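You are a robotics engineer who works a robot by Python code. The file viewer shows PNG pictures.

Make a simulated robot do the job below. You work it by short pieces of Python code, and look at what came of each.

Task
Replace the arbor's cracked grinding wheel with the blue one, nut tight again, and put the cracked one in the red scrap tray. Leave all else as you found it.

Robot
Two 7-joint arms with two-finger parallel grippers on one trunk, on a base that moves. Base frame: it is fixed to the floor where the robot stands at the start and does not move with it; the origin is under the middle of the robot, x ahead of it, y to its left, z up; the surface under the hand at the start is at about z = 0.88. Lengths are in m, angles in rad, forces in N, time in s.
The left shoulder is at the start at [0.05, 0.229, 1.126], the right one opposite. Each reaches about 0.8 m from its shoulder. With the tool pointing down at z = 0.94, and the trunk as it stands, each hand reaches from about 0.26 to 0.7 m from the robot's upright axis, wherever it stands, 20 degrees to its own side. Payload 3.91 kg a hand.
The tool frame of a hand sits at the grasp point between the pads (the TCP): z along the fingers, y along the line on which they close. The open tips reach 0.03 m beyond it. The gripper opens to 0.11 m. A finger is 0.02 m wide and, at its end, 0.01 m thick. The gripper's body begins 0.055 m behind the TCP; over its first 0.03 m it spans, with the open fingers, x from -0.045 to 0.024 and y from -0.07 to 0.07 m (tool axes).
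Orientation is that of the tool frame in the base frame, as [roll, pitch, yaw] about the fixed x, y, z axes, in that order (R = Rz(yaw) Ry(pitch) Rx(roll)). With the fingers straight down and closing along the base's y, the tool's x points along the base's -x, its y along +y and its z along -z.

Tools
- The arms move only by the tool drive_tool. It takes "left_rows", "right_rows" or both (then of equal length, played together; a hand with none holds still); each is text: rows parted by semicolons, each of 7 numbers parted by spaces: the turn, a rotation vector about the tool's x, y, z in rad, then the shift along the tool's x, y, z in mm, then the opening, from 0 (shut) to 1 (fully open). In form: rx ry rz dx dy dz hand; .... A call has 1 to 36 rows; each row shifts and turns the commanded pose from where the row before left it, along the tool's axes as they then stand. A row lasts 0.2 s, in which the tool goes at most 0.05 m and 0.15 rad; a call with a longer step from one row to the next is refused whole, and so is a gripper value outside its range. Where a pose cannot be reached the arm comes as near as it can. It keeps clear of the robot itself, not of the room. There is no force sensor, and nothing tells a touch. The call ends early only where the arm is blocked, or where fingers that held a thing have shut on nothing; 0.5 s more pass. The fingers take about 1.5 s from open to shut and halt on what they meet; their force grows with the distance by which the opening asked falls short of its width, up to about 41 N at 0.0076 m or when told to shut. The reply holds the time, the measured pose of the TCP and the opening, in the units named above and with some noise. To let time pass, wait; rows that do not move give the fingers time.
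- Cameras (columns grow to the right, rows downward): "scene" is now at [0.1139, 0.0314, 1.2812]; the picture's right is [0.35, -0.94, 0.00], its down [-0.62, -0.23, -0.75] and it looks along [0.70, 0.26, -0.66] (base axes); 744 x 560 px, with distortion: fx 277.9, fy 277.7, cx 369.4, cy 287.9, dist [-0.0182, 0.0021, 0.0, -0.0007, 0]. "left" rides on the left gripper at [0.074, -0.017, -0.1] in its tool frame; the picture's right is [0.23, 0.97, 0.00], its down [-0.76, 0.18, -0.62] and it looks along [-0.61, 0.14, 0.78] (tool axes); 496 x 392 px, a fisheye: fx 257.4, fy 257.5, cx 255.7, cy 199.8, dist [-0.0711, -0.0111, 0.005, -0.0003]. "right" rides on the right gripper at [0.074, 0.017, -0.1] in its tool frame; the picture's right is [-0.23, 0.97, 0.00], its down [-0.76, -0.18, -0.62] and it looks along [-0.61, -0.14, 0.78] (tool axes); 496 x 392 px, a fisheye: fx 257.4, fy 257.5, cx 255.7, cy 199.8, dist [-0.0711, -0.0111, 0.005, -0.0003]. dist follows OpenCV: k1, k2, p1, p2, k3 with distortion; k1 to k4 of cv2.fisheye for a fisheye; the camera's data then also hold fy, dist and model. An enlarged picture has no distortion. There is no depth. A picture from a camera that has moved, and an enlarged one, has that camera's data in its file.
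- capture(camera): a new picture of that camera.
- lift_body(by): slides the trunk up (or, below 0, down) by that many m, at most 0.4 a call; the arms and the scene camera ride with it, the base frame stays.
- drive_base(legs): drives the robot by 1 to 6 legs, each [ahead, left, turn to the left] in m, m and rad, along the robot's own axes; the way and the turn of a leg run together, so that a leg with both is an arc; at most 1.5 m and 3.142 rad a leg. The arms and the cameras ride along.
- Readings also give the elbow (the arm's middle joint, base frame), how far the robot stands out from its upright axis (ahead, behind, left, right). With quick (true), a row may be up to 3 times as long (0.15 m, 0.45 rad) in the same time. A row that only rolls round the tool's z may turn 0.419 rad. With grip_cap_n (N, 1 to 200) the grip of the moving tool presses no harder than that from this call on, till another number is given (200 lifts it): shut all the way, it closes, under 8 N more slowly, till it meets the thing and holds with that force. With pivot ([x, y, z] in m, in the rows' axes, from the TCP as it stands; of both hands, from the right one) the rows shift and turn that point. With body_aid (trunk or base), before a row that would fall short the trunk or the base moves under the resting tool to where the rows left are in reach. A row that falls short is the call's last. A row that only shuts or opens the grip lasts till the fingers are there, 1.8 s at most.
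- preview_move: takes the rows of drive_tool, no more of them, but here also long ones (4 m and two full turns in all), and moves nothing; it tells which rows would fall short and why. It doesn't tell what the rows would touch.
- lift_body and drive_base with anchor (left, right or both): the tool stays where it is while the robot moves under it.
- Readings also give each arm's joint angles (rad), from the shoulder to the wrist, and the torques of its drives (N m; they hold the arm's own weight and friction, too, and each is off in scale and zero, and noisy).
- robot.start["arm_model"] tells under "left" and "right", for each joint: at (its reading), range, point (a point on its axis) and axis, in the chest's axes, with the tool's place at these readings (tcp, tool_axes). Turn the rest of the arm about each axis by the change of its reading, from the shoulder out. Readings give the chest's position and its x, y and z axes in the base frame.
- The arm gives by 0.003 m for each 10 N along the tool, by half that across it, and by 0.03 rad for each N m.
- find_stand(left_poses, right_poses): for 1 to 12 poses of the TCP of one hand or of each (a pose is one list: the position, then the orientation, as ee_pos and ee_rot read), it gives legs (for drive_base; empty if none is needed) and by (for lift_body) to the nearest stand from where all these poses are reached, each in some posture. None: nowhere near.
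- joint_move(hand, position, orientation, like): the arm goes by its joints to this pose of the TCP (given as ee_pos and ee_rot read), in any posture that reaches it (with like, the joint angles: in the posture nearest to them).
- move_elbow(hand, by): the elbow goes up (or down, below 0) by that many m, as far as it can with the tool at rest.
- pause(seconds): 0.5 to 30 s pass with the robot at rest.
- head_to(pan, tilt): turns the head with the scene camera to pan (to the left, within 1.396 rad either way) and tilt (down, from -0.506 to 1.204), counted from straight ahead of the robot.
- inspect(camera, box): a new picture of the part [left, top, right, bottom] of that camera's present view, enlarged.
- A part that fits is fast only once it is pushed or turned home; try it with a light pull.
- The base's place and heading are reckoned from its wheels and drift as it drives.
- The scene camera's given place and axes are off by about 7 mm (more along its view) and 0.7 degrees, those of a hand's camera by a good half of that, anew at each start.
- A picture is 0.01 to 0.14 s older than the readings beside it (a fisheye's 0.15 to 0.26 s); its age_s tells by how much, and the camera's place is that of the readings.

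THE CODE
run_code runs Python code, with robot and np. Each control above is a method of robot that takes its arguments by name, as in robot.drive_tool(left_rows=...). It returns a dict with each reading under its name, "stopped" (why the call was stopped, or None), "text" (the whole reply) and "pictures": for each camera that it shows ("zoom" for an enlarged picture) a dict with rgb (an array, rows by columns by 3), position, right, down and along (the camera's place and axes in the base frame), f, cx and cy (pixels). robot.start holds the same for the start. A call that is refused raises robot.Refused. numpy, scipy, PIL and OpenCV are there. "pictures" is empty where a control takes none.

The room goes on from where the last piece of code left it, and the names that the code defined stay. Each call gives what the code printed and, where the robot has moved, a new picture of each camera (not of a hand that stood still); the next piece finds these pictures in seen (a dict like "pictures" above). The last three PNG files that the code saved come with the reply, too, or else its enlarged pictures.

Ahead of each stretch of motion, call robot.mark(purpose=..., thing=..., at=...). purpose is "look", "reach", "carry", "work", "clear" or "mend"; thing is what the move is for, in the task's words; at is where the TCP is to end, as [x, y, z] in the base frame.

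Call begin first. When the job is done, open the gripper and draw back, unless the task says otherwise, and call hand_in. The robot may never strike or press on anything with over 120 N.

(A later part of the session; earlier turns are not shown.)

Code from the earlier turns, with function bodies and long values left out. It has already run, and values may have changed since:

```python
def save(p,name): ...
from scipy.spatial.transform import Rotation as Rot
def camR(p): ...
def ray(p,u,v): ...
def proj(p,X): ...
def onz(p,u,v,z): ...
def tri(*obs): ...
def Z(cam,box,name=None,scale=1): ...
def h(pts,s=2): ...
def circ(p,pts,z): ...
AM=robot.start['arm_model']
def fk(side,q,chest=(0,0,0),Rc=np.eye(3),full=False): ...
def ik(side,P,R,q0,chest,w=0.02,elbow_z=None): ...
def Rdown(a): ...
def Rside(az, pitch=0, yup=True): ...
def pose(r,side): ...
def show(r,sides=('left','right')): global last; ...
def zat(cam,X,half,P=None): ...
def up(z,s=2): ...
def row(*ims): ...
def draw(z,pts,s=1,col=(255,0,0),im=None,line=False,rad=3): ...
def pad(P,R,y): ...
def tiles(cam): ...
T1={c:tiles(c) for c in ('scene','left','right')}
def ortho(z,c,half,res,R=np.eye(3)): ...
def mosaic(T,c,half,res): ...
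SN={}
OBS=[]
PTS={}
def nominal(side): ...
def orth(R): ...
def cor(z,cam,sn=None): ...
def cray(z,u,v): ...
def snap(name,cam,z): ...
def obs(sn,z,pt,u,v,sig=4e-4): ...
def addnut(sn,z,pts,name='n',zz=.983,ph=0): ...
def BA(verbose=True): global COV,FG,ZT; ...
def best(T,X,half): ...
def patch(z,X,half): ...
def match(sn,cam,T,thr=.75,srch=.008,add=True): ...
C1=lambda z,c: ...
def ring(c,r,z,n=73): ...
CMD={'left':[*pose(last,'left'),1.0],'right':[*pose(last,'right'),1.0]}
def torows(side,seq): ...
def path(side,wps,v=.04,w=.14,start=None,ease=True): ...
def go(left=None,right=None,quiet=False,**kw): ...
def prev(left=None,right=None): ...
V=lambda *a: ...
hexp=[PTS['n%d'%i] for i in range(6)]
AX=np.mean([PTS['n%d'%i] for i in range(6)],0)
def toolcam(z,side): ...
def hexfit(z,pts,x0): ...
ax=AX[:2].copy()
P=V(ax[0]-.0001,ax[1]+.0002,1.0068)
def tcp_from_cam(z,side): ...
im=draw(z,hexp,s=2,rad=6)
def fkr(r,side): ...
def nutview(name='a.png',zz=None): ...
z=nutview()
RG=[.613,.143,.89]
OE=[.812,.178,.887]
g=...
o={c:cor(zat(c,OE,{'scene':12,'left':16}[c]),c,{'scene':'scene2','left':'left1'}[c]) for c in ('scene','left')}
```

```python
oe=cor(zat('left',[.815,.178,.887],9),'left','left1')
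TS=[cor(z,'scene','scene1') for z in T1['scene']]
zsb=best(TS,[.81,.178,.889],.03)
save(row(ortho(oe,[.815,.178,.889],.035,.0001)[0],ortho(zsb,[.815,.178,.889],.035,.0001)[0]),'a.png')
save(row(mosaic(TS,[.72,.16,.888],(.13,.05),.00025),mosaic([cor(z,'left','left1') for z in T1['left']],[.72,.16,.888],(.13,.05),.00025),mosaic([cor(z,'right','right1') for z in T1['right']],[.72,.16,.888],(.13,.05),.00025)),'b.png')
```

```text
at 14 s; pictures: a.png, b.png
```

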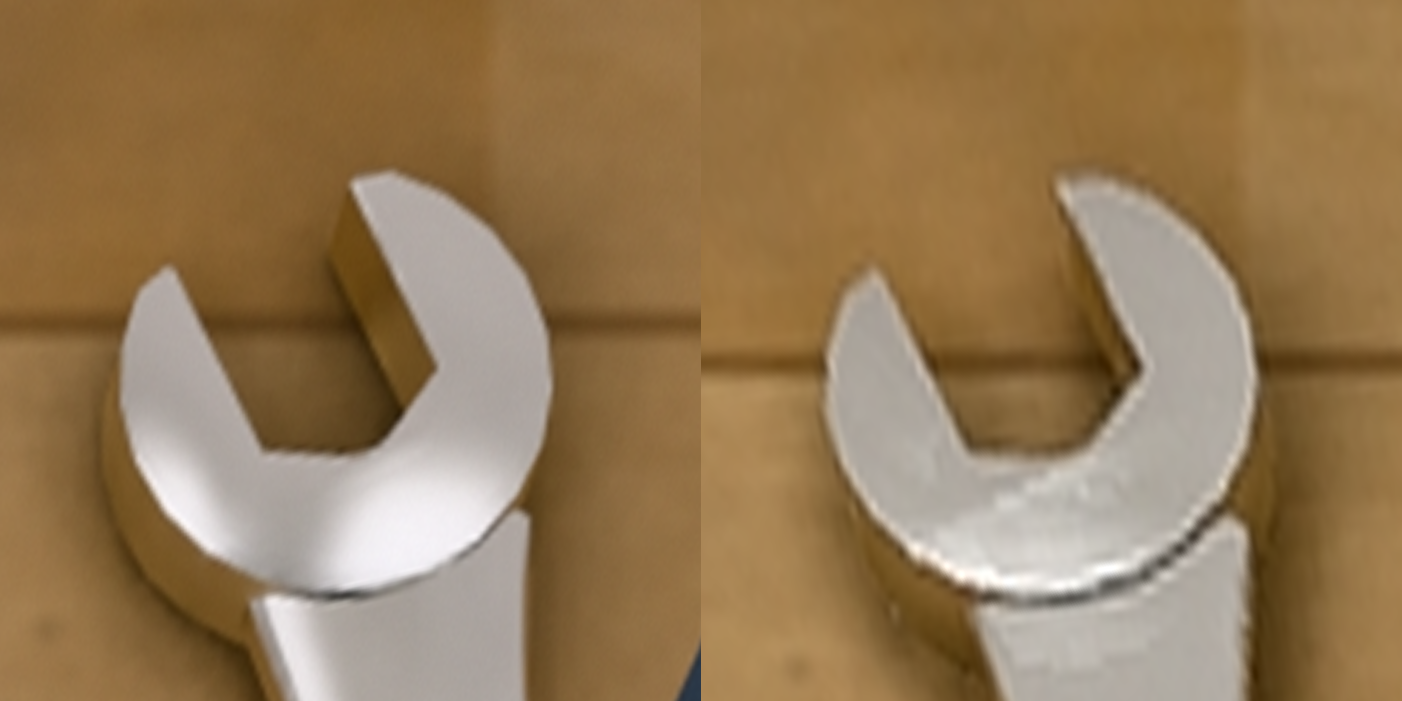

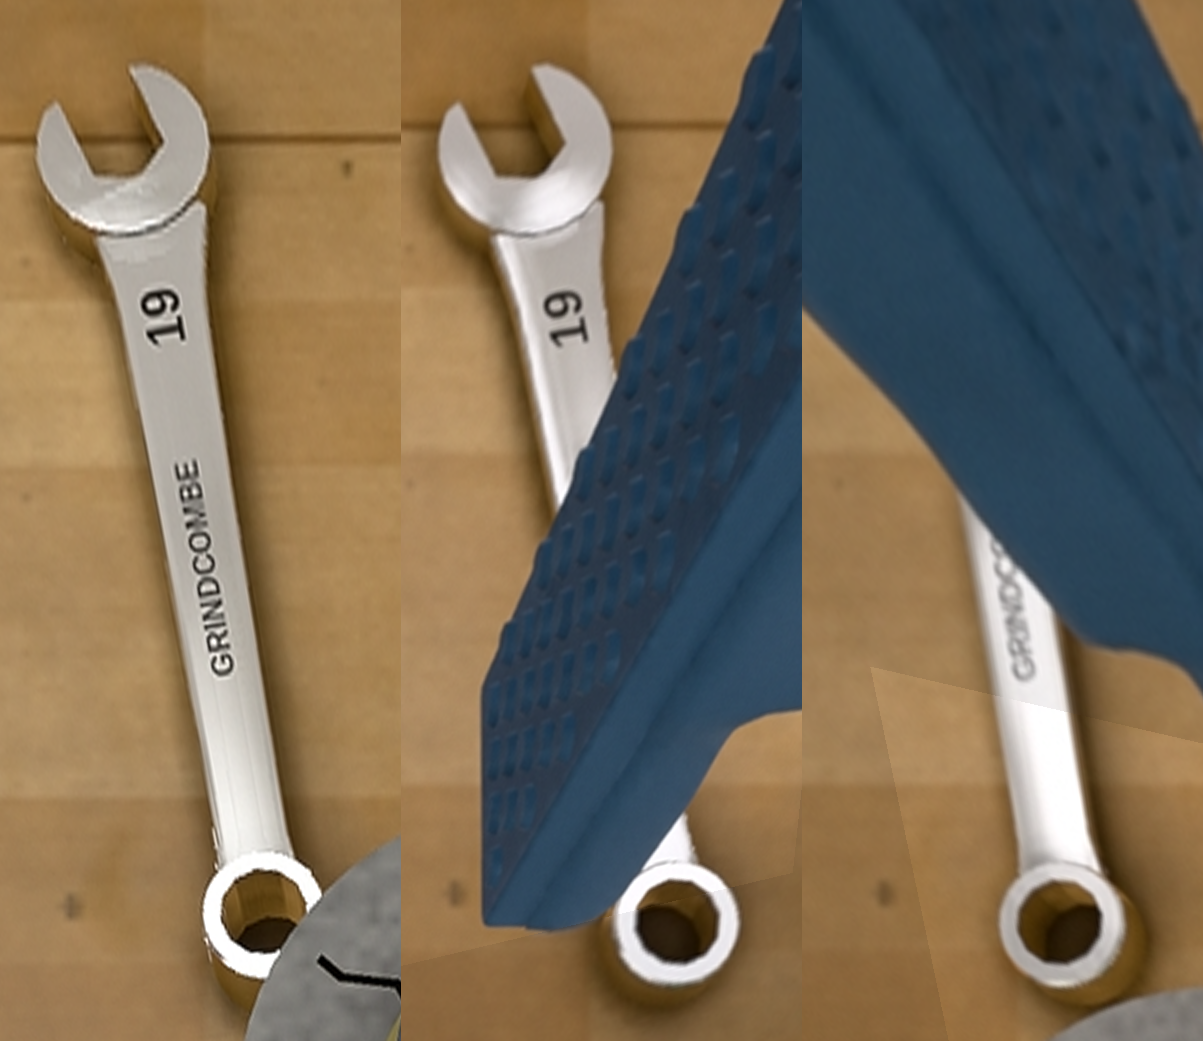

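```python
SP0=dict(ring=V(.6178,.1426),jaw=V(.814,.1803),az=10.9)
GS=V(.7140,.1611)
robot.mark(purpose='clear',thing='nut',at=[.51,.01,1.17])
r=go(right=[(P,Rdown(-7),.3)],quiet=True)
sr=path('right',[(V(*ax,1.06),Rdown(-7),.3),(V(.51,.01,1.17),Rdown(-7),.3)],v=.035)
sl=path('left',[(V(.66,.215,1.06),Rdown(188),.55),(V(*GS,.975),Rdown(190.9),.4),(V(*GS,.935),Rdown(190.9),.36)])
prev(left=sl,right=sr)
robot.mark(purpose='reach',thing='spanner',at=[*GS,.9115])
r=go(left=sl+[sl[-1]],right=sr)
print(fkr(r,'left')[0],tcp_from_cam(r['pictures']['left'],'left')[0])
zl_=zat('left',[*GS,.887],50);zs_=zat('scene',[*GS,.895],20)
PLf,RLf=fkr(r,'left');z=cor(zs_,'scene','scene2');im=up(z,1).copy()
for s in(-1,1): draw(z,pad(CMD['left'][0],CMD['left'][1],s*(r['left_finger_gap']/2+.0006)),im=im,line=True)
zt_=toolcam(zl_,'left')
im2=draw(zt_,[[-.05,0,.0465],[.05,0,.0465]],line=True)
for s in(-1,1): draw(zt_,[[-.01,s*.01,.0465],[.01,s*.01,.0465]],line=True,im=im2)
save(row(im,im2),'a.png')
```

```text
t 14.4 stopped None chest [0.1181, 0.0484, 1.1256] base [0.1199, 0.0462, 0.005]
   right err mm [-0.4  0.3 -0.9] deg [ 0.06  0.22 -0.05] gap 0.0328 tau [10.77, 3.39, 2.79, -4.27, -0.03, -0.14, 0.05]
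12 rows: left hand would fall short: row 7, 8, 9, 10 (row 7: joint 1, 2 at its end (1 is at the shoulder); short by 0.034 m and 0.017 rad; another posture of the arm reaches the last pose; with body_aid the robot looks for a place from which the rows are in reach)
t 16.3 stopped None chest [0.1181, 0.0484, 1.1253] base [0.1198, 0.0462, 0.005]
left [0.6388, 0.2336, 1.0854] [-3.141, 0.0, -3.028] gap 0.061 elbow [0.4182, 0.4312, 1.2293]
   q [-1.162, 2.559, 1.412, 1.386, 1.892, -1.7, 0.908] tau [17.4, 0.82, 5.24, -0.72, 0.15, 0.04, -0.04]
right [0.5086, 0.0111, 1.1699] [-3.141, 0.004, -0.125] gap 0.0328 elbow [0.3364, -0.2353, 1.3818]
   q [2.595, 0.234, -2.128, 1.595, -0.579, 1.445, 1.121] tau [9.34, 0.75, 3.16, -5.67, -0.07, 0.0, 0.01]
   left err mm [-75.2  72.5 150.4] deg [-0.03 -0.01 -4.39] gap 0.061 tau 
   right err mm [-1.4  1.1 -0.1] deg [ 0.06  0.22 -0.16] gap 0.0328 tau 
Traceback (most recent call last):
  File "code23", line 11, in <module>
    print(fkr(r,'left')[0],tcp_from_cam(r['pictures']['left'],'left')[0])
                                        ~~~~~~~~~~~~~^^^^^^^^
KeyError: 'left'
at 16 s; pictures: scene, right, left
```

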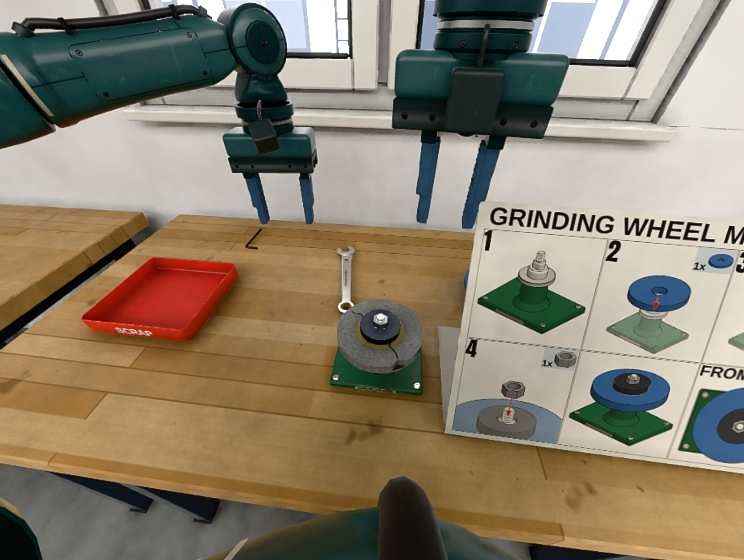

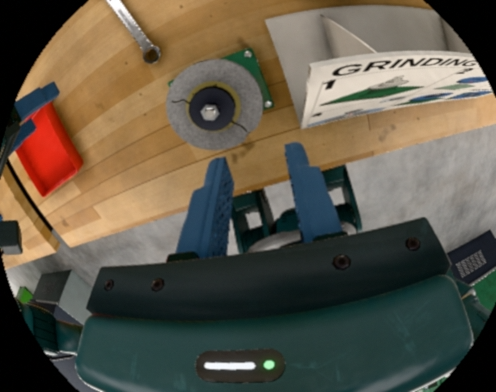

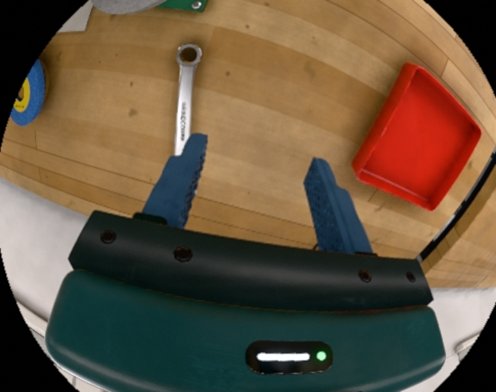

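```python
print(r['text']);print(r['pictures'].keys())
ch=np.array(last['chest position']);qL=np.array(last['left_joint angles']);qR=np.array(last['right_joint angles'])
def allik(side,P,R,chest,n=25,ez=None):
    lo,hi=np.array(AM[side]['range']).T;out=[]
    for s in range(n):
        q,e=ik(side,P,R,np.random.default_rng(s).uniform(lo,hi),chest,w=0.001,elbow_z=ez)
        if e<0.005 and not any(np.abs(q-o).max()<.3 for o in out): out.append(q)
    for q in out: print('   ',q.round(2),fk(side,q,chest,full=True)[2][3].round(3))
    return out
print('spanner');A=allik('left',V(*GS,.96),Rdown(190.9),ch,ez=1.2)
print('at nut');allik('left',V(.48,.17,1.007),Rdown(105),ch,ez=1.2)
print('side');allik('left',V(*ax,.957)-.065*Rside(-70)[:,2],Rside(-70,0,False),ch,ez=1.05)
print('side yup');allik('left',V(*ax,.957)-.065*Rside(-70)[:,2],Rside(-70,0,True),ch,ez=1.05)
print('tray');allik('left',V(.56,.495,.96),Rside(0,40,False),ch,ez=1.05)
print('tray yup');allik('left',V(.56,.495,.96),Rside(0,40,True),ch,ez=1.05)
for q in A:
    print(q.round(2));print(np.array([np.r_[fk('left',qL+(q-qL)*t,ch)[0],fk('left',qL+(q-qL)*t,ch)[1][:,2]] for t in np.linspace(0,1,7)]).round(2))
```

```text
time_s: 16.3
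left_ee_pos: [0.6388, 0.2336, 1.0854]
left_ee_rot: [-3.141, 0.0, -3.028]
left_finger_gap: 0.061
left_joint angles: [-1.162, 2.559, 1.412, 1.386, 1.892, -1.7, 0.908]
left_joint torques: [17.4, 0.82, 5.24, -0.72, 0.15, 0.04, -0.04]
left_elbow: [0.4182, 0.4312, 1.2293]
left hand out of reach, approached as far as the arm can: row 7 (row 7: joint 1, 2 at its end (1 is at the shoulder); short by 0.038 m and 0.017 rad)
right_ee_pos: [0.5086, 0.0111, 1.1699]
right_ee_rot: [-3.141, 0.004, -0.125]
right_finger_gap: 0.0328
right_joint angles: [2.595, 0.234, -2.128, 1.595, -0.579, 1.445, 1.121]
right_joint torques: [9.34, 0.75, 3.16, -5.67, -0.07, 0.0, 0.01]
right_elbow: [0.3364, -0.2353, 1.3818]
left joints allow a turn about the tool's z of: [3.84, -2.094]
right joints allow a turn about the tool's z of: [2.269, -4.538]
trunk travel left (down, up): [-0.346, 0.157]
robot x, y, heading: [0.1198, 0.0462, 0.005]
stands out: [0.568, 0.295, 0.451, 0.352]
chest position: [0.1181, 0.0484, 1.1253]
chest axes: [[1.0, 0.0022, -0.0001], [-0.0022, 1.0, 0.0], [0.0001, 0.0, 1.0]]
head pan, tilt: [0.101, 0.719]
dict_keys([])
spanner
    [ 1.85  0.21 -2.09  0.97  2.06 -1.37  0.83] [0.466 0.324 1.2  ]
    [ 1.85  0.21 -2.08  0.97 -1.08  1.37 -2.31] [0.466 0.324 1.2  ]
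at nut
    [-1.15  2.46  1.36  2.1   1.88 -1.46  0.06] [0.4   0.459 1.224]
    [ 1.88  0.7  -1.66  2.1   1.83 -1.54  0.08] [0.407 0.462 1.2  ]
side
    [ 0.97  1.19 -1.56  2.22  0.66  0.3   1.94] [0.279 0.558 1.05 ]
    [ 0.01 -0.4   0.36  2.22 -1.88  1.79 -2.66] [0.188 0.163 0.837]
    [ 0.97  1.19 -1.55  2.22 -2.48 -0.3  -1.19] [0.278 0.558 1.05 ]
    [ 0.01 -0.4   0.36  2.22  1.26 -1.79  0.48] [0.188 0.163 0.837]
    [ 0.43  1.12 -0.94  2.22  2.86 -0.25 -0.34] [0.242 0.549 0.994]
    [ 0.21  1.01 -0.66  2.23 -0.81  0.34 -3.  ] [0.22  0.533 0.957]
    [-1.15  2.41  0.32  2.23 -1.65 -0.96 -1.77] [0.39  0.481 1.203]
side yup
    [ 0.97  1.19 -1.56  2.22 -2.48 -0.3   1.94] [0.279 0.558 1.05 ]
    [ 0.96  1.19 -1.55  2.22  0.66  0.3  -1.19] [0.278 0.558 1.05 ]
    [ 0.43  1.12 -0.94  2.22  2.86 -0.25  2.81] [0.242 0.549 0.993]
    [-1.15  2.41  0.32  2.23 -1.65 -0.96  1.37] [0.39  0.48  1.203]
tray
    [ 2.46  1.89 -2.44  2.13  1.02 -0.88  2.02] [0.127 0.576 1.05 ]
    [-0.68  1.25  0.7   2.13 -2.12  0.88 -1.13] [0.127 0.576 1.05 ]
    [ 1.42 -0.32  1.59  2.13  2.59  1.76  3.  ] [0.465 0.199 1.08 ]
    [ 1.31 -0.32  1.5   2.13 -0.48 -1.81 -0.04] [0.459 0.199 1.05 ]
    [ 2.46  1.89 -2.44  2.13 -2.12  0.88 -1.13] [0.127 0.576 1.05 ]
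    [-0.68  1.25  0.7   2.13  1.02 -0.88  2.02] [0.127 0.576 1.05 ]
tray yup
    [ 2.46  1.89 -2.44  2.13  1.02 -0.88 -1.13] [0.127 0.576 1.05 ]
    [-0.68  1.25  0.7   2.13  1.02 -0.88 -1.13] [0.127 0.576 1.05 ]
    [-0.68  1.25  0.7   2.13 -2.12  0.88  2.02] [0.127 0.576 1.05 ]
    [ 1.42 -0.32  1.59  2.13 -0.55 -1.76  3.  ] [0.465 0.199 1.08 ]
    [ 2.46  1.89 -2.44  2.13 -2.12  0.88  2.02] [0.127 0.576 1.05 ]
    [ 1.31 -0.32  1.5   2.13  2.66  1.81 -0.04] [0.459 0.199 1.05 ]
    [ 1.12 -0.29  1.33  2.13 -0.33 -1.89 -3.  ] [0.443 0.208 0.998]
[ 1.85  0.21 -2.09  0.97  2.06 -1.37  0.83]
[[ 0.64  0.23  1.09  0.   -0.   -1.  ]
 [ 0.61  0.5   1.14  0.12  0.06 -0.99]
 [ 0.51  0.65  1.05  0.17 -0.17 -0.97]
 [ 0.52  0.6   0.89  0.16 -0.52 -0.84]
 [ 0.6   0.41  0.82 -0.03 -0.7  -0.72]
 [ 0.66  0.23  0.86 -0.21 -0.51 -0.83]
 [ 0.71  0.16  0.96  0.   -0.   -1.  ]]
[ 1.85  0.21 -2.08  0.97 -1.08  1.37 -2.31]
[[ 0.64  0.23  1.09  0.   -0.   -1.  ]
 [ 0.7   0.57  1.2   0.6   0.42 -0.68]
 [ 0.61  0.81  1.18  0.68  0.67 -0.3 ]
 [ 0.65  0.78  1.02  0.88  0.44 -0.14]
 [ 0.79  0.48  0.95  0.94 -0.35 -0.06]
 [ 0.75  0.16  0.94  0.25 -0.87 -0.42]
 [ 0.71  0.16  0.96  0.   -0.   -1.  ]]
at 16 s; pictures: none, as the robot has not moved
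```

```python
def eul(R): return Rot.from_matrix(R).as_euler('xyz').tolist()
Pt=V(.705,.17,1.05)
ql,e=ik('left',Pt,Rdown(190.9),A[0],ch,elbow_z=1.22);print(ql,e)
robot.mark(purpose='reach',thing='spanner',at=[*GS,.9115])
try:
    r=robot.joint_move(hand='left',position=Pt.tolist(),orientation=eul(Rdown(190.9)),like=ql.tolist());print(r['text']);show(r,())
except robot.Refused as ex: print('refused',ex)
```

```text
[ 1.9239  0.2571 -1.8833  0.9606  1.9733 -1.5948  0.8448] 8.926676937127237e-05
time_s: 22.7
left_ee_pos: [0.7062, 0.1696, 1.05]
left_ee_rot: [-3.139, 0.002, -2.952]
left_finger_gap: 0.061
left_joint angles: [1.888, 0.264, -1.805, 0.96, 1.904, -1.625, 0.859]
left_joint torques: [19.23, 0.77, 4.42, -0.8, -0.13, -0.08, 0.06]
left_elbow: [0.4588, 0.3394, 1.2159]
right_ee_pos: [0.5084, 0.011, 1.1697]
right_ee_rot: [-3.141, 0.004, -0.125]
right_finger_gap: 0.0328
right_joint angles: [2.594, 0.234, -2.124, 1.595, -0.583, 1.449, 1.122]
right_joint torques: [9.72, 1.55, 3.45, -5.37, -0.06, -0.05, 0.0]
right_elbow: [0.34, -0.2375, 1.3819]
trunk travel left (down, up): [-0.346, 0.157]
robot x, y, heading: [0.1199, 0.0462, 0.005]
stands out: [0.635, 0.295, 0.361, 0.352]
chest position: [0.118, 0.0483, 1.1251]
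chest axes: [[1.0, 0.0022, 0.0], [-0.0022, 1.0, 0.0001], [0.0, -0.0001, 1.0]]
head pan, tilt: [0.101, 0.721]
t 22.7 stopped None chest [0.118, 0.0483, 1.1251] base [0.1199, 0.0462, 0.005]
at 23 s; pictures: scene, left
```

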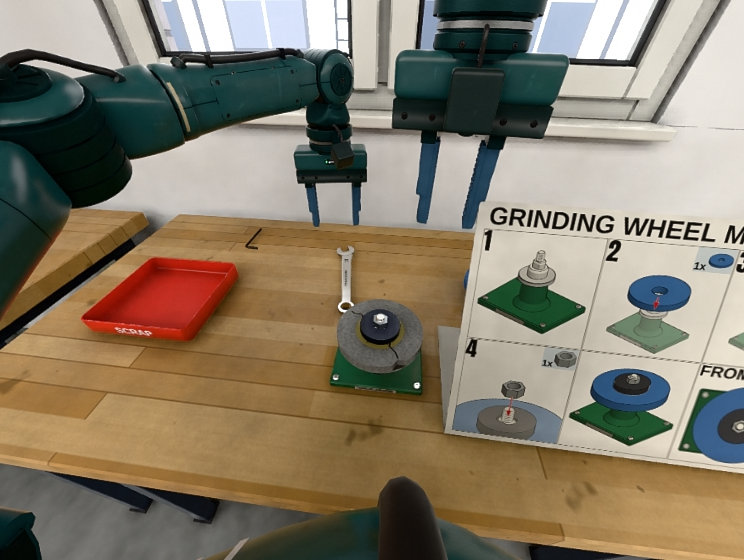

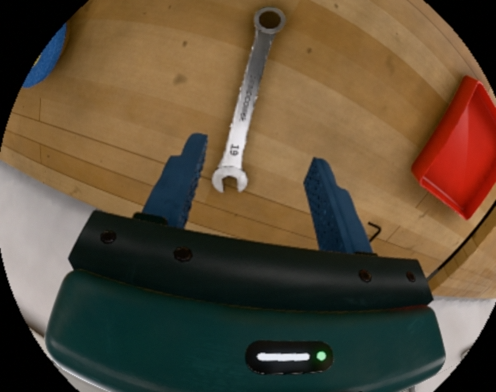

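```python
CMD['left']=[Pt,Rdown(190.9),.555]
_go=go
def go(left=None,right=None,check=True,**kw):
    if check:
        sq={s:list(q) for s,q in (('left',left),('right',right)) if q};n=max(len(q) for q in sq.values())
        for q in sq.values(): q+=[q[-1]]*(n-len(q))
        t=robot.preview_move(**{s+'_rows':torows(s,q[:36]) for s,q in sq.items()})['text']
        if 'every row is in reach' not in t: raise RuntimeError(t)
    r=_go(left=left,right=right,**kw)
    for l in r['text'].split('\n'):
        if any(w in l for w in('reach','short','block','back','shut on','slip')): print('!!',l)
    for s,q in (('left',left),('right',right)):
        if q: print('  ',s,'fk-cmd',((fkr(r,s)[0]-CMD[s][0])*1e3).round(1))
    return r
T3=tiles('left');snap('left3','left',T3[0]);match('left3','left',T3)
T4=tiles('right');snap('right3','right',T4[0]);match('right3','right',T4)
n4=zat('right',AX,16);print(proj(cor(n4,'right'),np.array(hexp))*2+.5)
oe3=zat('left',[.815,.178,.887],24)
save(row(draw(cor(n4,'right'),hexp,s=2,rad=6),ortho(cor(oe3,'left'),[.815,.178,.8888],.035,.0001)[0]),'a.png')
print(fkr(last,'left')[0],tcp_from_cam(oe3,'left')[0])
```

```text
left3 [('t1', 0.99, 2.7, 1.1), ('t2', 0.97, 2.6, 0.7), ('t3', 0.97, 1.9, 1.6), ('t4', 0.98, 3.5, 1.5), ('t18', 0.87, 5.6, 2.1), ('t19', 0.97, 5.7, 2.1)]
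right3 [('t1', 0.99, 0.2, -1.1), ('t2', 0.97, 0.4, -1.2), ('t3', 0.96, 0.3, -1.6), ('t4', 0.98, -0.4, -0.8), ('t5', 0.83, 0.8, -0.8), ('t8', 0.98, 1.1, -1.7), ('t9', 0.98, 1.2, -1.2), ('t13', 0.94, 0.2, -0.3), ('t14', 0.83, 0.3, -0.1), ('t15', 0.98, 0.5, 0.1), ('t17', 0.96, 1.5, -1.3), ('t21', 0.86, 0.6, -0.8)]
[[450.5586 412.3955]
 [372.4391 527.8998]
 [440.9295 659.3987]
 [584.403  683.0515]
 [664.5891 574.1595]
 [598.2232 438.9556]]
[0.7052 0.1698 1.0494] [0.706  0.1698 1.05  ]
at 23 s; pictures: a.png
```

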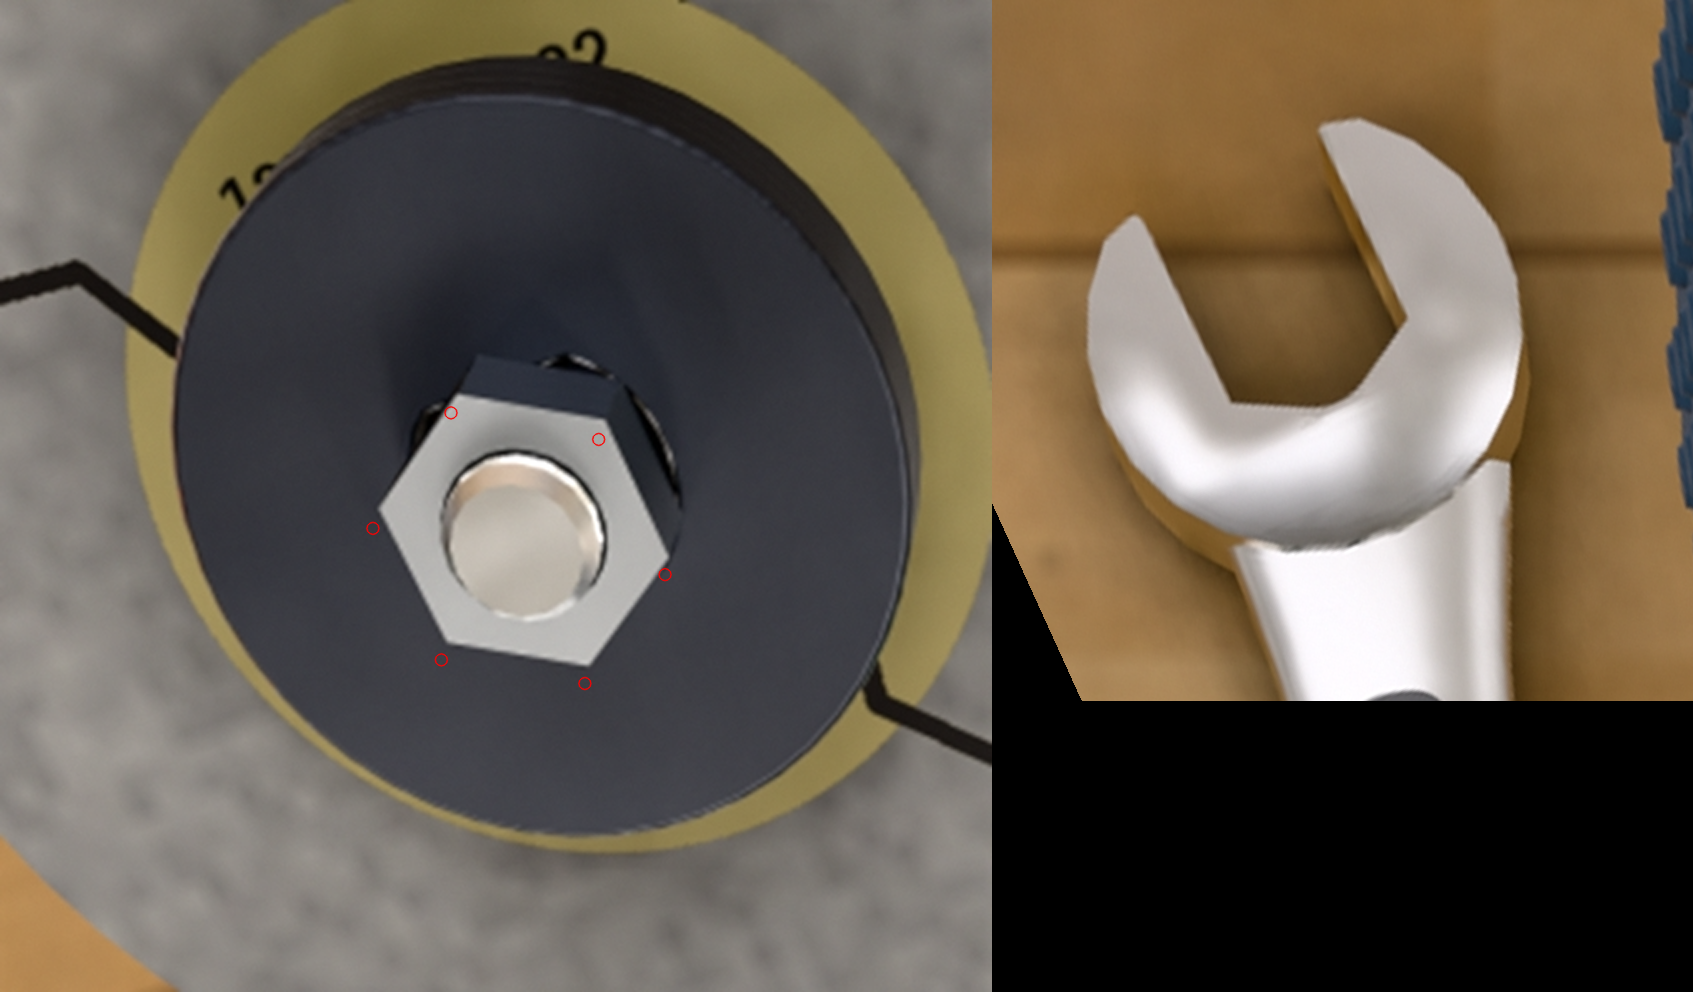

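```python
OBS[:]=[o for o in OBS if o[0]!='left3'];SN.pop('left3')
addnut('right3',n4,h([(457,393),(378,509),(447,641),(589,666),(669,557),(605,419)]))
res=BA();AX=np.mean([PTS['n%d'%i] for i in range(6)],0);hexp=[PTS['n%d'%i] for i in range(6)]
sl=path('left',[(V(*GS,.975),Rdown(190.9),.4),(V(*GS,.922),Rdown(190.9),.33)],v=.035)
r=go(left=sl+[sl[-1]]*2)
zl_=zat('left',[*GS,.887],60);zs_=zat('scene',[*GS,.895],16)
z=cor(zs_,'scene','scene2');im=up(z,1).copy()
for s in(-1,1): draw(z,pad(CMD['left'][0],CMD['left'][1],s*(r['left_finger_gap']/2+.0006)),im=im,line=True)
zt_=toolcam(zl_,'left');hz=.922-.8885
im2=draw(zt_,[[-.05,0,hz],[.05,0,hz]],line=True)
for s in(-1,1): draw(zt_,[[-.01,s*.01,hz],[.01,s*.01,hz]],line=True,im=im2)
save(row(im,im2),'a.png')
T3=tiles('left');snap('left3','left',T3[0]);match('left3','left',T3,add=False);SN.pop('left3')
```

```text
scene [ -0.2583  -2.1903  11.1803  -7.4634  -0.2765 -14.713 ] sd [0.6 0.6 0.7 1.3 1.5 1.4]
left [-2.3266  0.9113 -0.7907 -4.3667  1.4124  0.0321] sd [0.3 0.4 0.6 1.4 1.5 1.3]
right [-2.0779 -0.8909 -0.765   2.6879  5.8768  0.3055] sd [0.2 0.4 0.6 0.9 1.  1. ]
FG [0.0098 0.0006 0.03  ] ZT 0.8802189234572084 0.0007129242125373382 n 107 med 0.4780551335293679 bad []
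finger res [0.5 0.8 0.4 0.4 0.5 1.1 0.7 0.8 1.3 0.6 0.7 0.6 0.  0.6]
nut [0.5087 0.0704 0.9859] sd [0.0003 0.0002 0.0006] diag [np.float64(22.0), np.float64(22.09), np.float64(21.97)]
t 24.1 stopped None chest [0.1189, 0.0493, 1.1248] base [0.1199, 0.0462, 0.005]
left [0.7153, 0.1615, 0.9202] [3.14, -0.003, -2.953] gap 0.0356 elbow [0.4746, 0.3325, 1.1526]
   q [1.682, 0.239, -1.871, 0.965, 1.817, -1.414, 0.876] tau [19.15, -0.05, 4.75, -0.87, -0.01, -0.11, -0.08]
   left err mm [ 1.3  0.4 -1.8] deg [ 0.06  0.19 -0.09] gap 0.0356 tau 
   left fk-cmd [ 0.2 -0.  -2.1]
left3 [('t3', 0.96, 0.8, -1.9), ('t4', 0.98, -0.2, 0.3), ('t11', 0.96, -0.6, -2.8)]
at 24 s; pictures: scene, left, a.png
```

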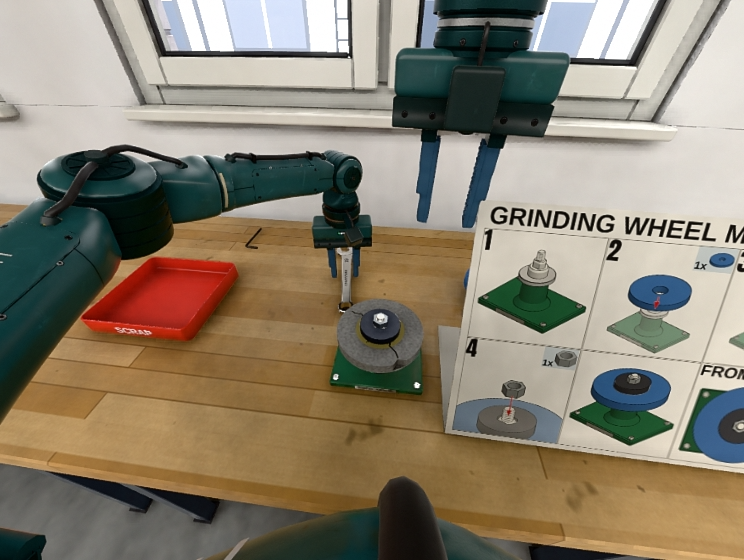

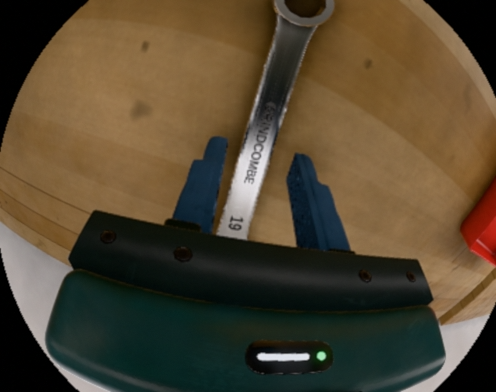

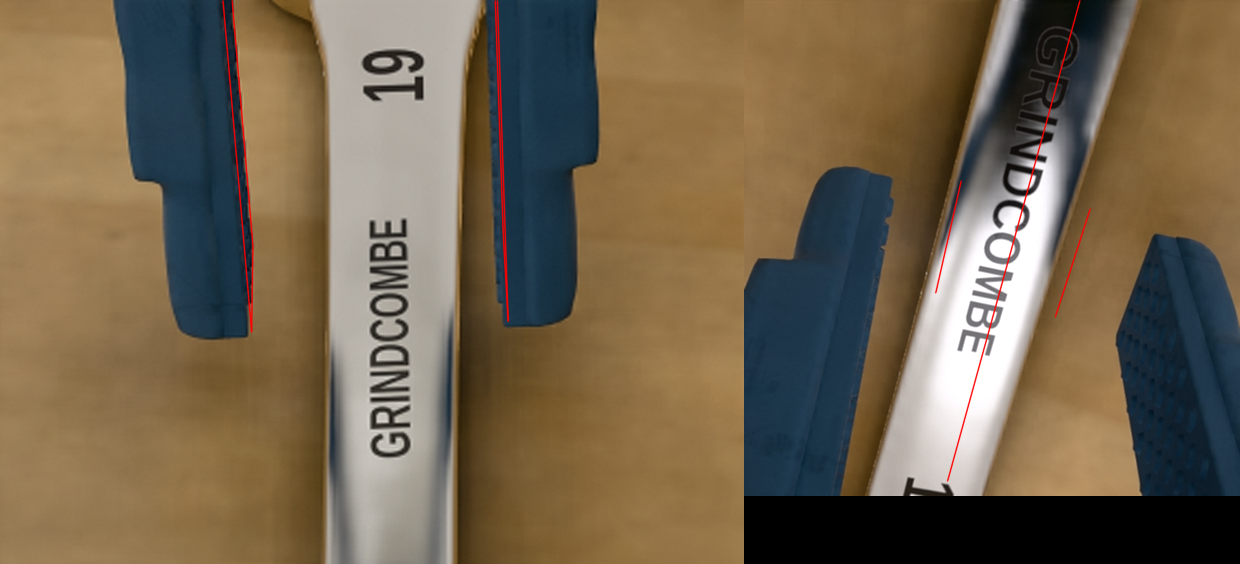

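```python
print(last['chest axes'])
GSc=V(GS[0]+.0003,GS[1]-.0017,.9128)
r=go(left=[(GSc+[0,0,.003],Rdown(190.9),.3),(GSc,Rdown(190.9),.27),(GSc,Rdown(190.9),0)])
zg0=zat('left',[*GS,.887],60);zs_=zat('scene',[*GS,.895],16)
save(row(zs_,zg0),'a.png')
assert .015<r['left_finger_gap']<.022
def Rz(a): return Rot.from_euler('z',a,degrees=True).as_matrix()
JT=Rdown(190.9).T@(V(.814,.1803,.8845)-V(*GS,.9115))   # jaw seat, mid-plane, in the tool frame
print(JT)
def spose(phi,back=0,zmid=.9812,JT=JT,side=0):
    R=Rdown(phi);u=Rz(phi+15)@V(1,0,0)
    return V(*ax,zmid)+back*u+side*np.cross([0,0,1],u)-R@JT,R,0
robot.mark(purpose='carry',thing='spanner',at=spose(105)[0].tolist())
sl=path('left',[(GSc+[0,0,.04],Rdown(190.9),0),(V(.665,.19,1.02),Rdown(175),0),(V(.56,.225,1.04),Rdown(135),0),spose(105,.034,.986)],v=.035)
r=go(left=sl+[sl[-1]]*2)
J=V(*ax,.986)+Rz(120)@V(.02,0,0)
js=zat('scene',J,30);jr=zat('right',J,34)
save(row(up(js,1.5),up(jr,2)),'b.png')
```

```text
[[1.0, 0.0022, 0.0], [-0.0022, 1.0, 0.0], [0.0, 0.0, 1.0]]
t 25.3 stopped None chest [0.1189, 0.0493, 1.1248] base [0.1199, 0.0462, 0.005]
left [0.715, 0.1587, 0.9126] [3.14, -0.004, -2.953] gap 0.0192 elbow [0.4744, 0.331, 1.1474]
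   q [1.665, 0.23, -1.871, 0.948, 1.81, -1.405, 0.869] tau [19.55, 0.63, 4.53, -0.76, 0.02, -0.02, 0.03]
   left err mm [ 0.7 -0.7 -0.2] deg [ 0.05  0.24 -0.09] gap 0.0192 tau 
   left fk-cmd [ 1.4  0.7 -1. ]
[-0.1018 -0.0001  0.027 ]
t 28.6 stopped None chest [0.1197, 0.0492, 1.126] base [0.1199, 0.0462, 0.005]
left [0.4661, 0.2007, 1.0121] [-3.139, 0.0, 1.832] gap 0.0191 elbow [0.3852, 0.4886, 1.2039]
   q [1.92, 0.806, -1.676, 2.18, 1.855, -1.555, 0.047] tau [12.35, -0.8, 5.58, -1.05, 0.08, -0.09, -0.01]
   left err mm [ 0.7  2.4 -0.9] deg [-0.04  0.14 -0.03] gap 0.0191 tau 
   left fk-cmd [1.3 1.1 0.4]
at 29 s; pictures: scene, left, a.png
```

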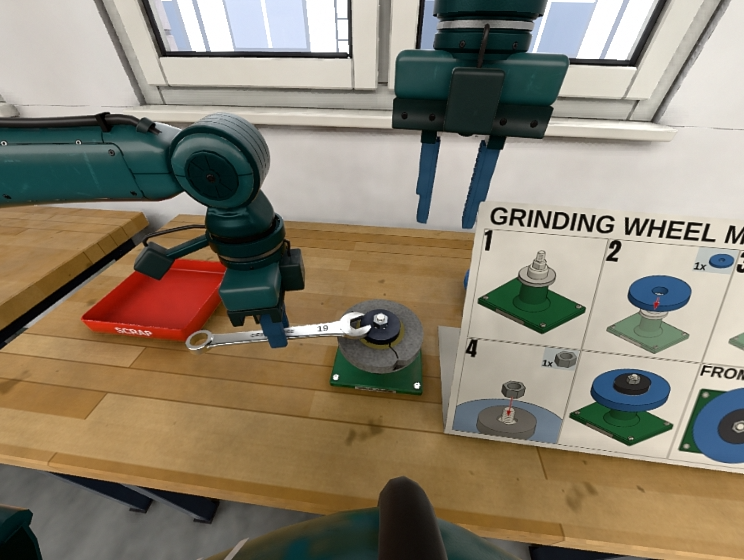

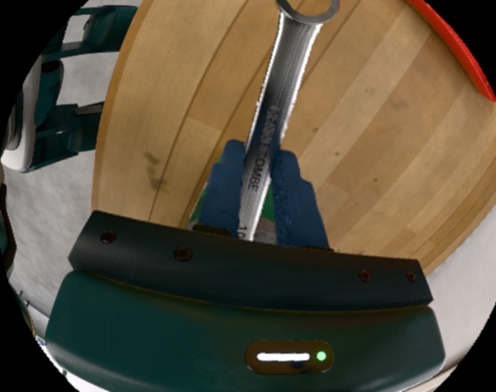

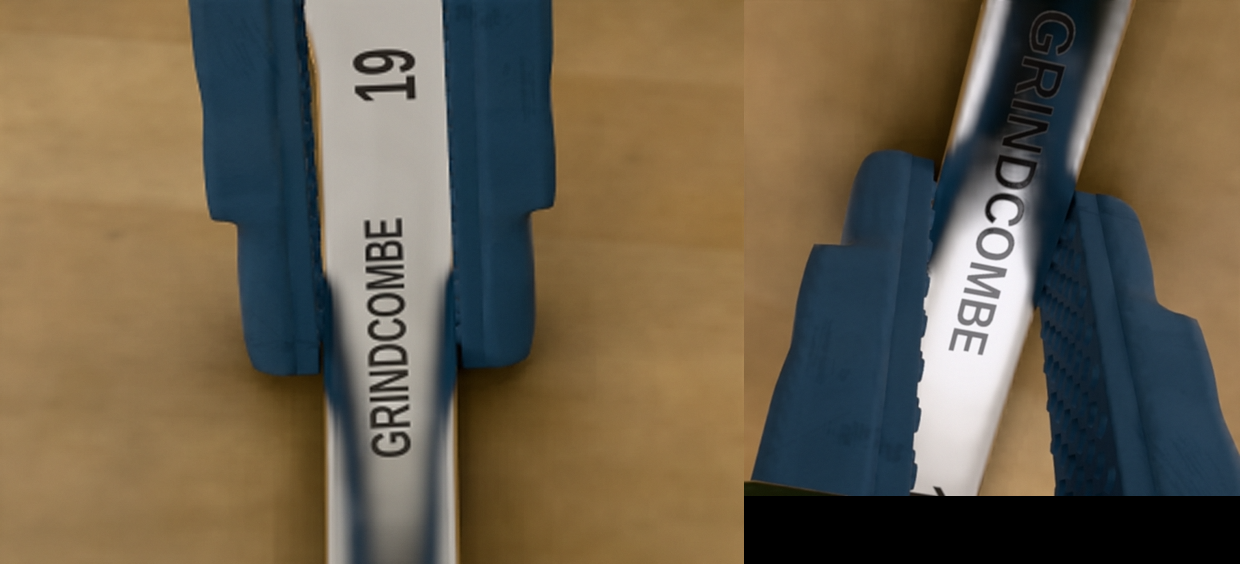

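View /workdir/runs/start0/b.png

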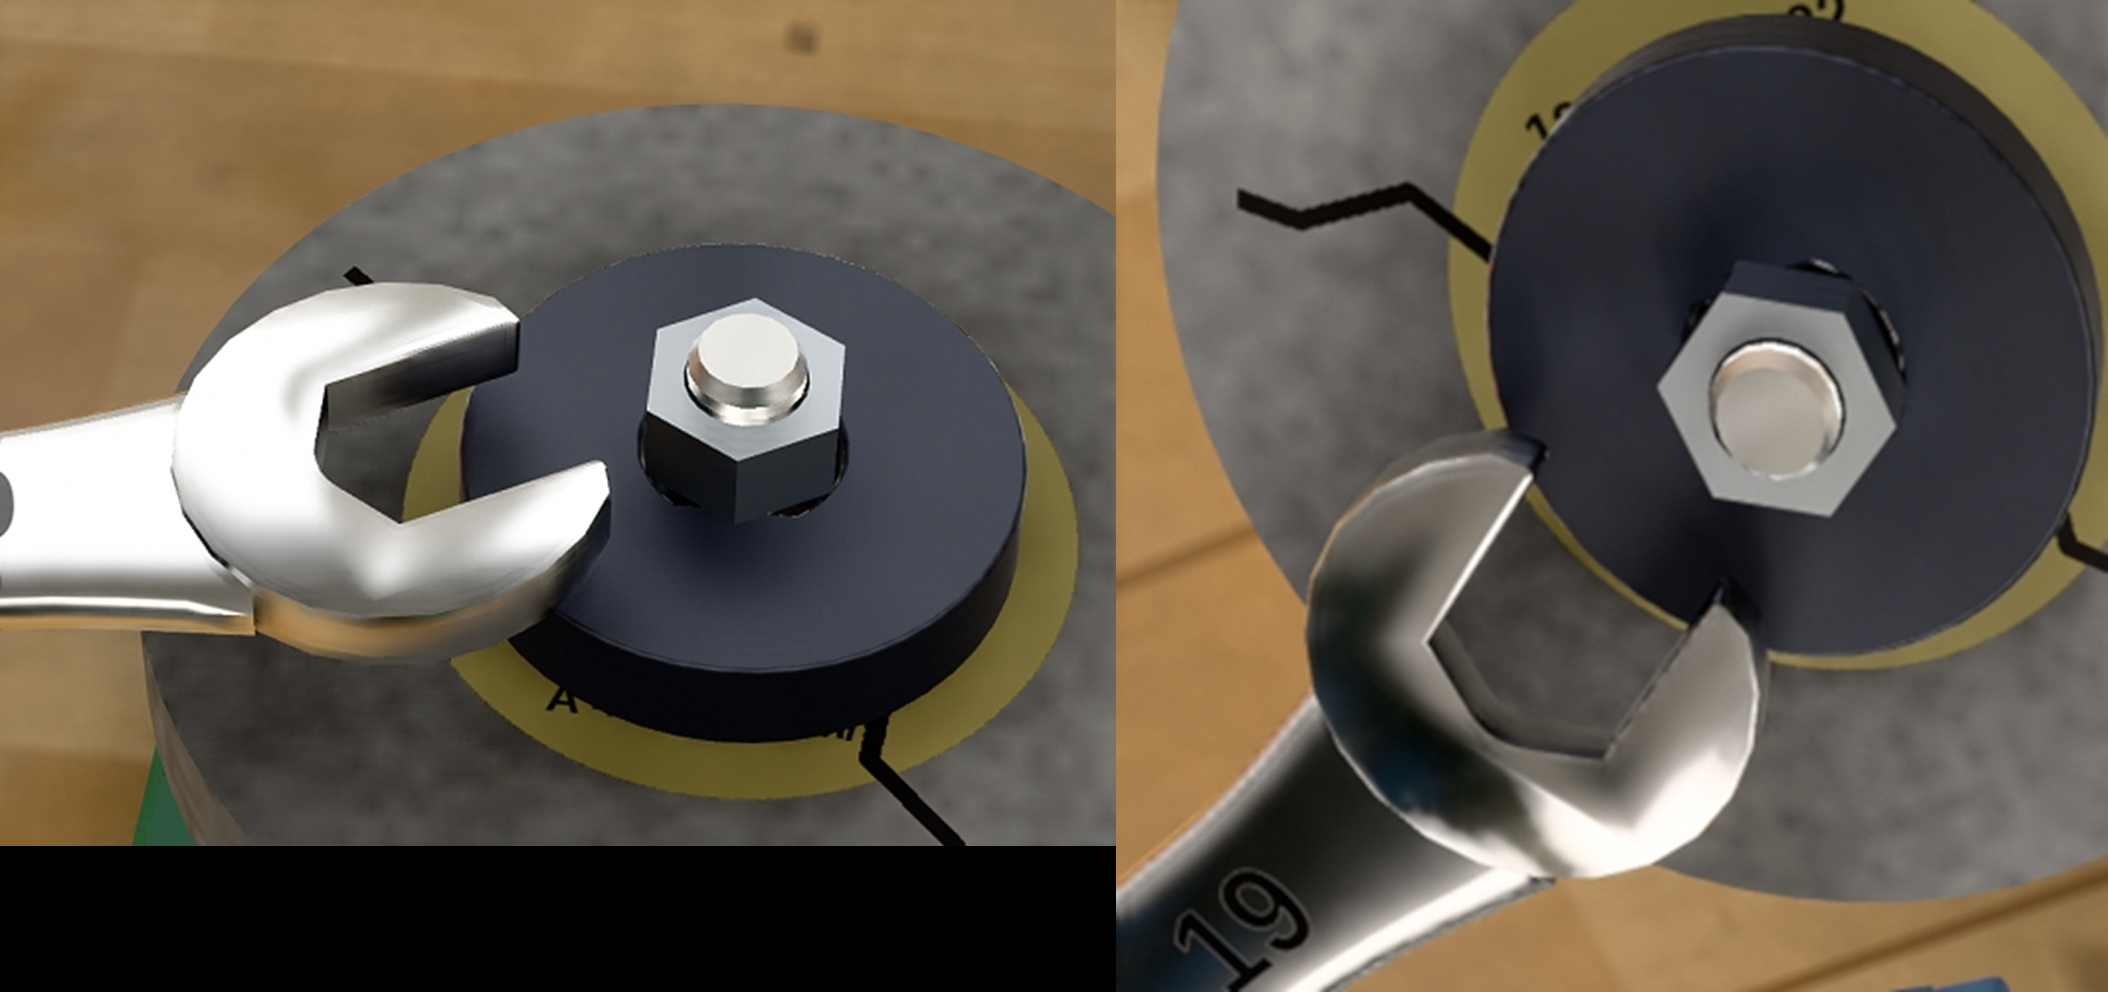

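```python
def pairtri(za,pa,zb,pb):
    out=[tri((za,*a),(zb,*b)) for a,b in zip(pa,pb)];print('gaps',np.array([o[1].sum()*1e3 for o in out]).round(2));return np.array([o[0] for o in out])
def jawstate(Jp,Np):
    # Jp: tip1, root1, root2, tip2 (top face); Np: the nut's top corners
    c=Np.mean(0);root=(Jp[1]+Jp[2])/2;tip=(Jp[0]+Jp[3])/2;d=tip-root;d/=np.linalg.norm(d);seat=root+d*.0055
    na=np.degrees(np.angle(np.mean(np.exp(6j*np.arctan2(Np[:,1]-c[1],Np[:,0]-c[0]))))/6)
    w=(Jp[0]+Jp[1]-Jp[2]-Jp[3])/2
    print('nut',c,'angle',round(na,2),'seat',seat,'axis az',np.degrees(np.arctan2(-d[1],-d[0])).round(2),'by width',(np.degrees(np.arctan2(w[1],w[0]))+90).round(2),'pitch',np.degrees(np.arcsin(d[2])).round(2),'roll',np.degrees(np.arcsin(w[2]/np.linalg.norm(w))).round(2),'widths',np.linalg.norm(Jp[0]-Jp[3]).round(5),np.linalg.norm(Jp[1]-Jp[2]).round(5))
    return seat-c
zs=cor(js,'scene','scene2');zr=cor(jr,'right','right3')
off=lambda pts,du:[(u-du,v) for u,v in pts]
Jp=pairtri(zs,h([(519,321),(326,386),(402,523),(603,461)],1.5),zr,h(off([(1533,474),(1426,641),(1607,759),(1719,600)],1116)))
Np=pairtri(zs,h([(755,297),(657,329),(646,413),(738,462),(841,428),(846,345)],1.5),zr,h(off([(1721,292),(1657,387),(1714,497),(1831,517),(1896,427),(1843,314)],1116)))
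d=jawstate(Jp,Np);print('back, side, up (mm)',Rz(120).T@d*1e3)
```

```text
gaps [0.46 0.52 0.08 0.41]
gaps [0.22 0.25 0.25 0.26 0.51 0.35]
nut [0.5087 0.0706 0.986 ] angle 0.32 seat [0.4952 0.102  0.9882] axis az 120.81 by width 121.6 pitch -0.54 roll 0.15 widths 0.01992 0.01965
back, side, up (mm) [33.9967 -3.9991  2.2365]
at 29 s; pictures: none, as the robot has not moved
```

```python
NT=V(.5087,.0705,.986)
JT=CMD['left'][1].T@(NT+d-CMD['left'][0]);JO=16.1
def spose(jaz,back=0,dz=-.0004,side=0):
    R=Rdown(jaz-JO);return NT+Rz(jaz)@V(back,side,dz)-R@JT,R,0
robot.mark(purpose='reach',thing='nut',at=spose(120.3)[0].tolist())
sl=path('left',[spose(120.3,.022)],v=.008)
r=go(left=sl+[sl[-1]]*2,quiet=True)
J=NT+Rz(120)@V(.012,0,0)
js=zat('scene',J,22);jr=zat('right',J,26)
save(row(up(js,1.5),up(jr,2)),'b.png')
```

```text
t 29.7 stopped None chest [0.1196, 0.0492, 1.126] base [0.1199, 0.0462, 0.005]
   left err mm [-0.4  0.6 -0.9] deg [-0.05  0.2   0.19] gap 0.0191 tau [13.2, -0.02, 5.65, -0.76, -0.04, 0.01, -0.01]
   left fk-cmd [ 1.3  0.7 -0.4]
at 30 s; pictures: scene, left
```

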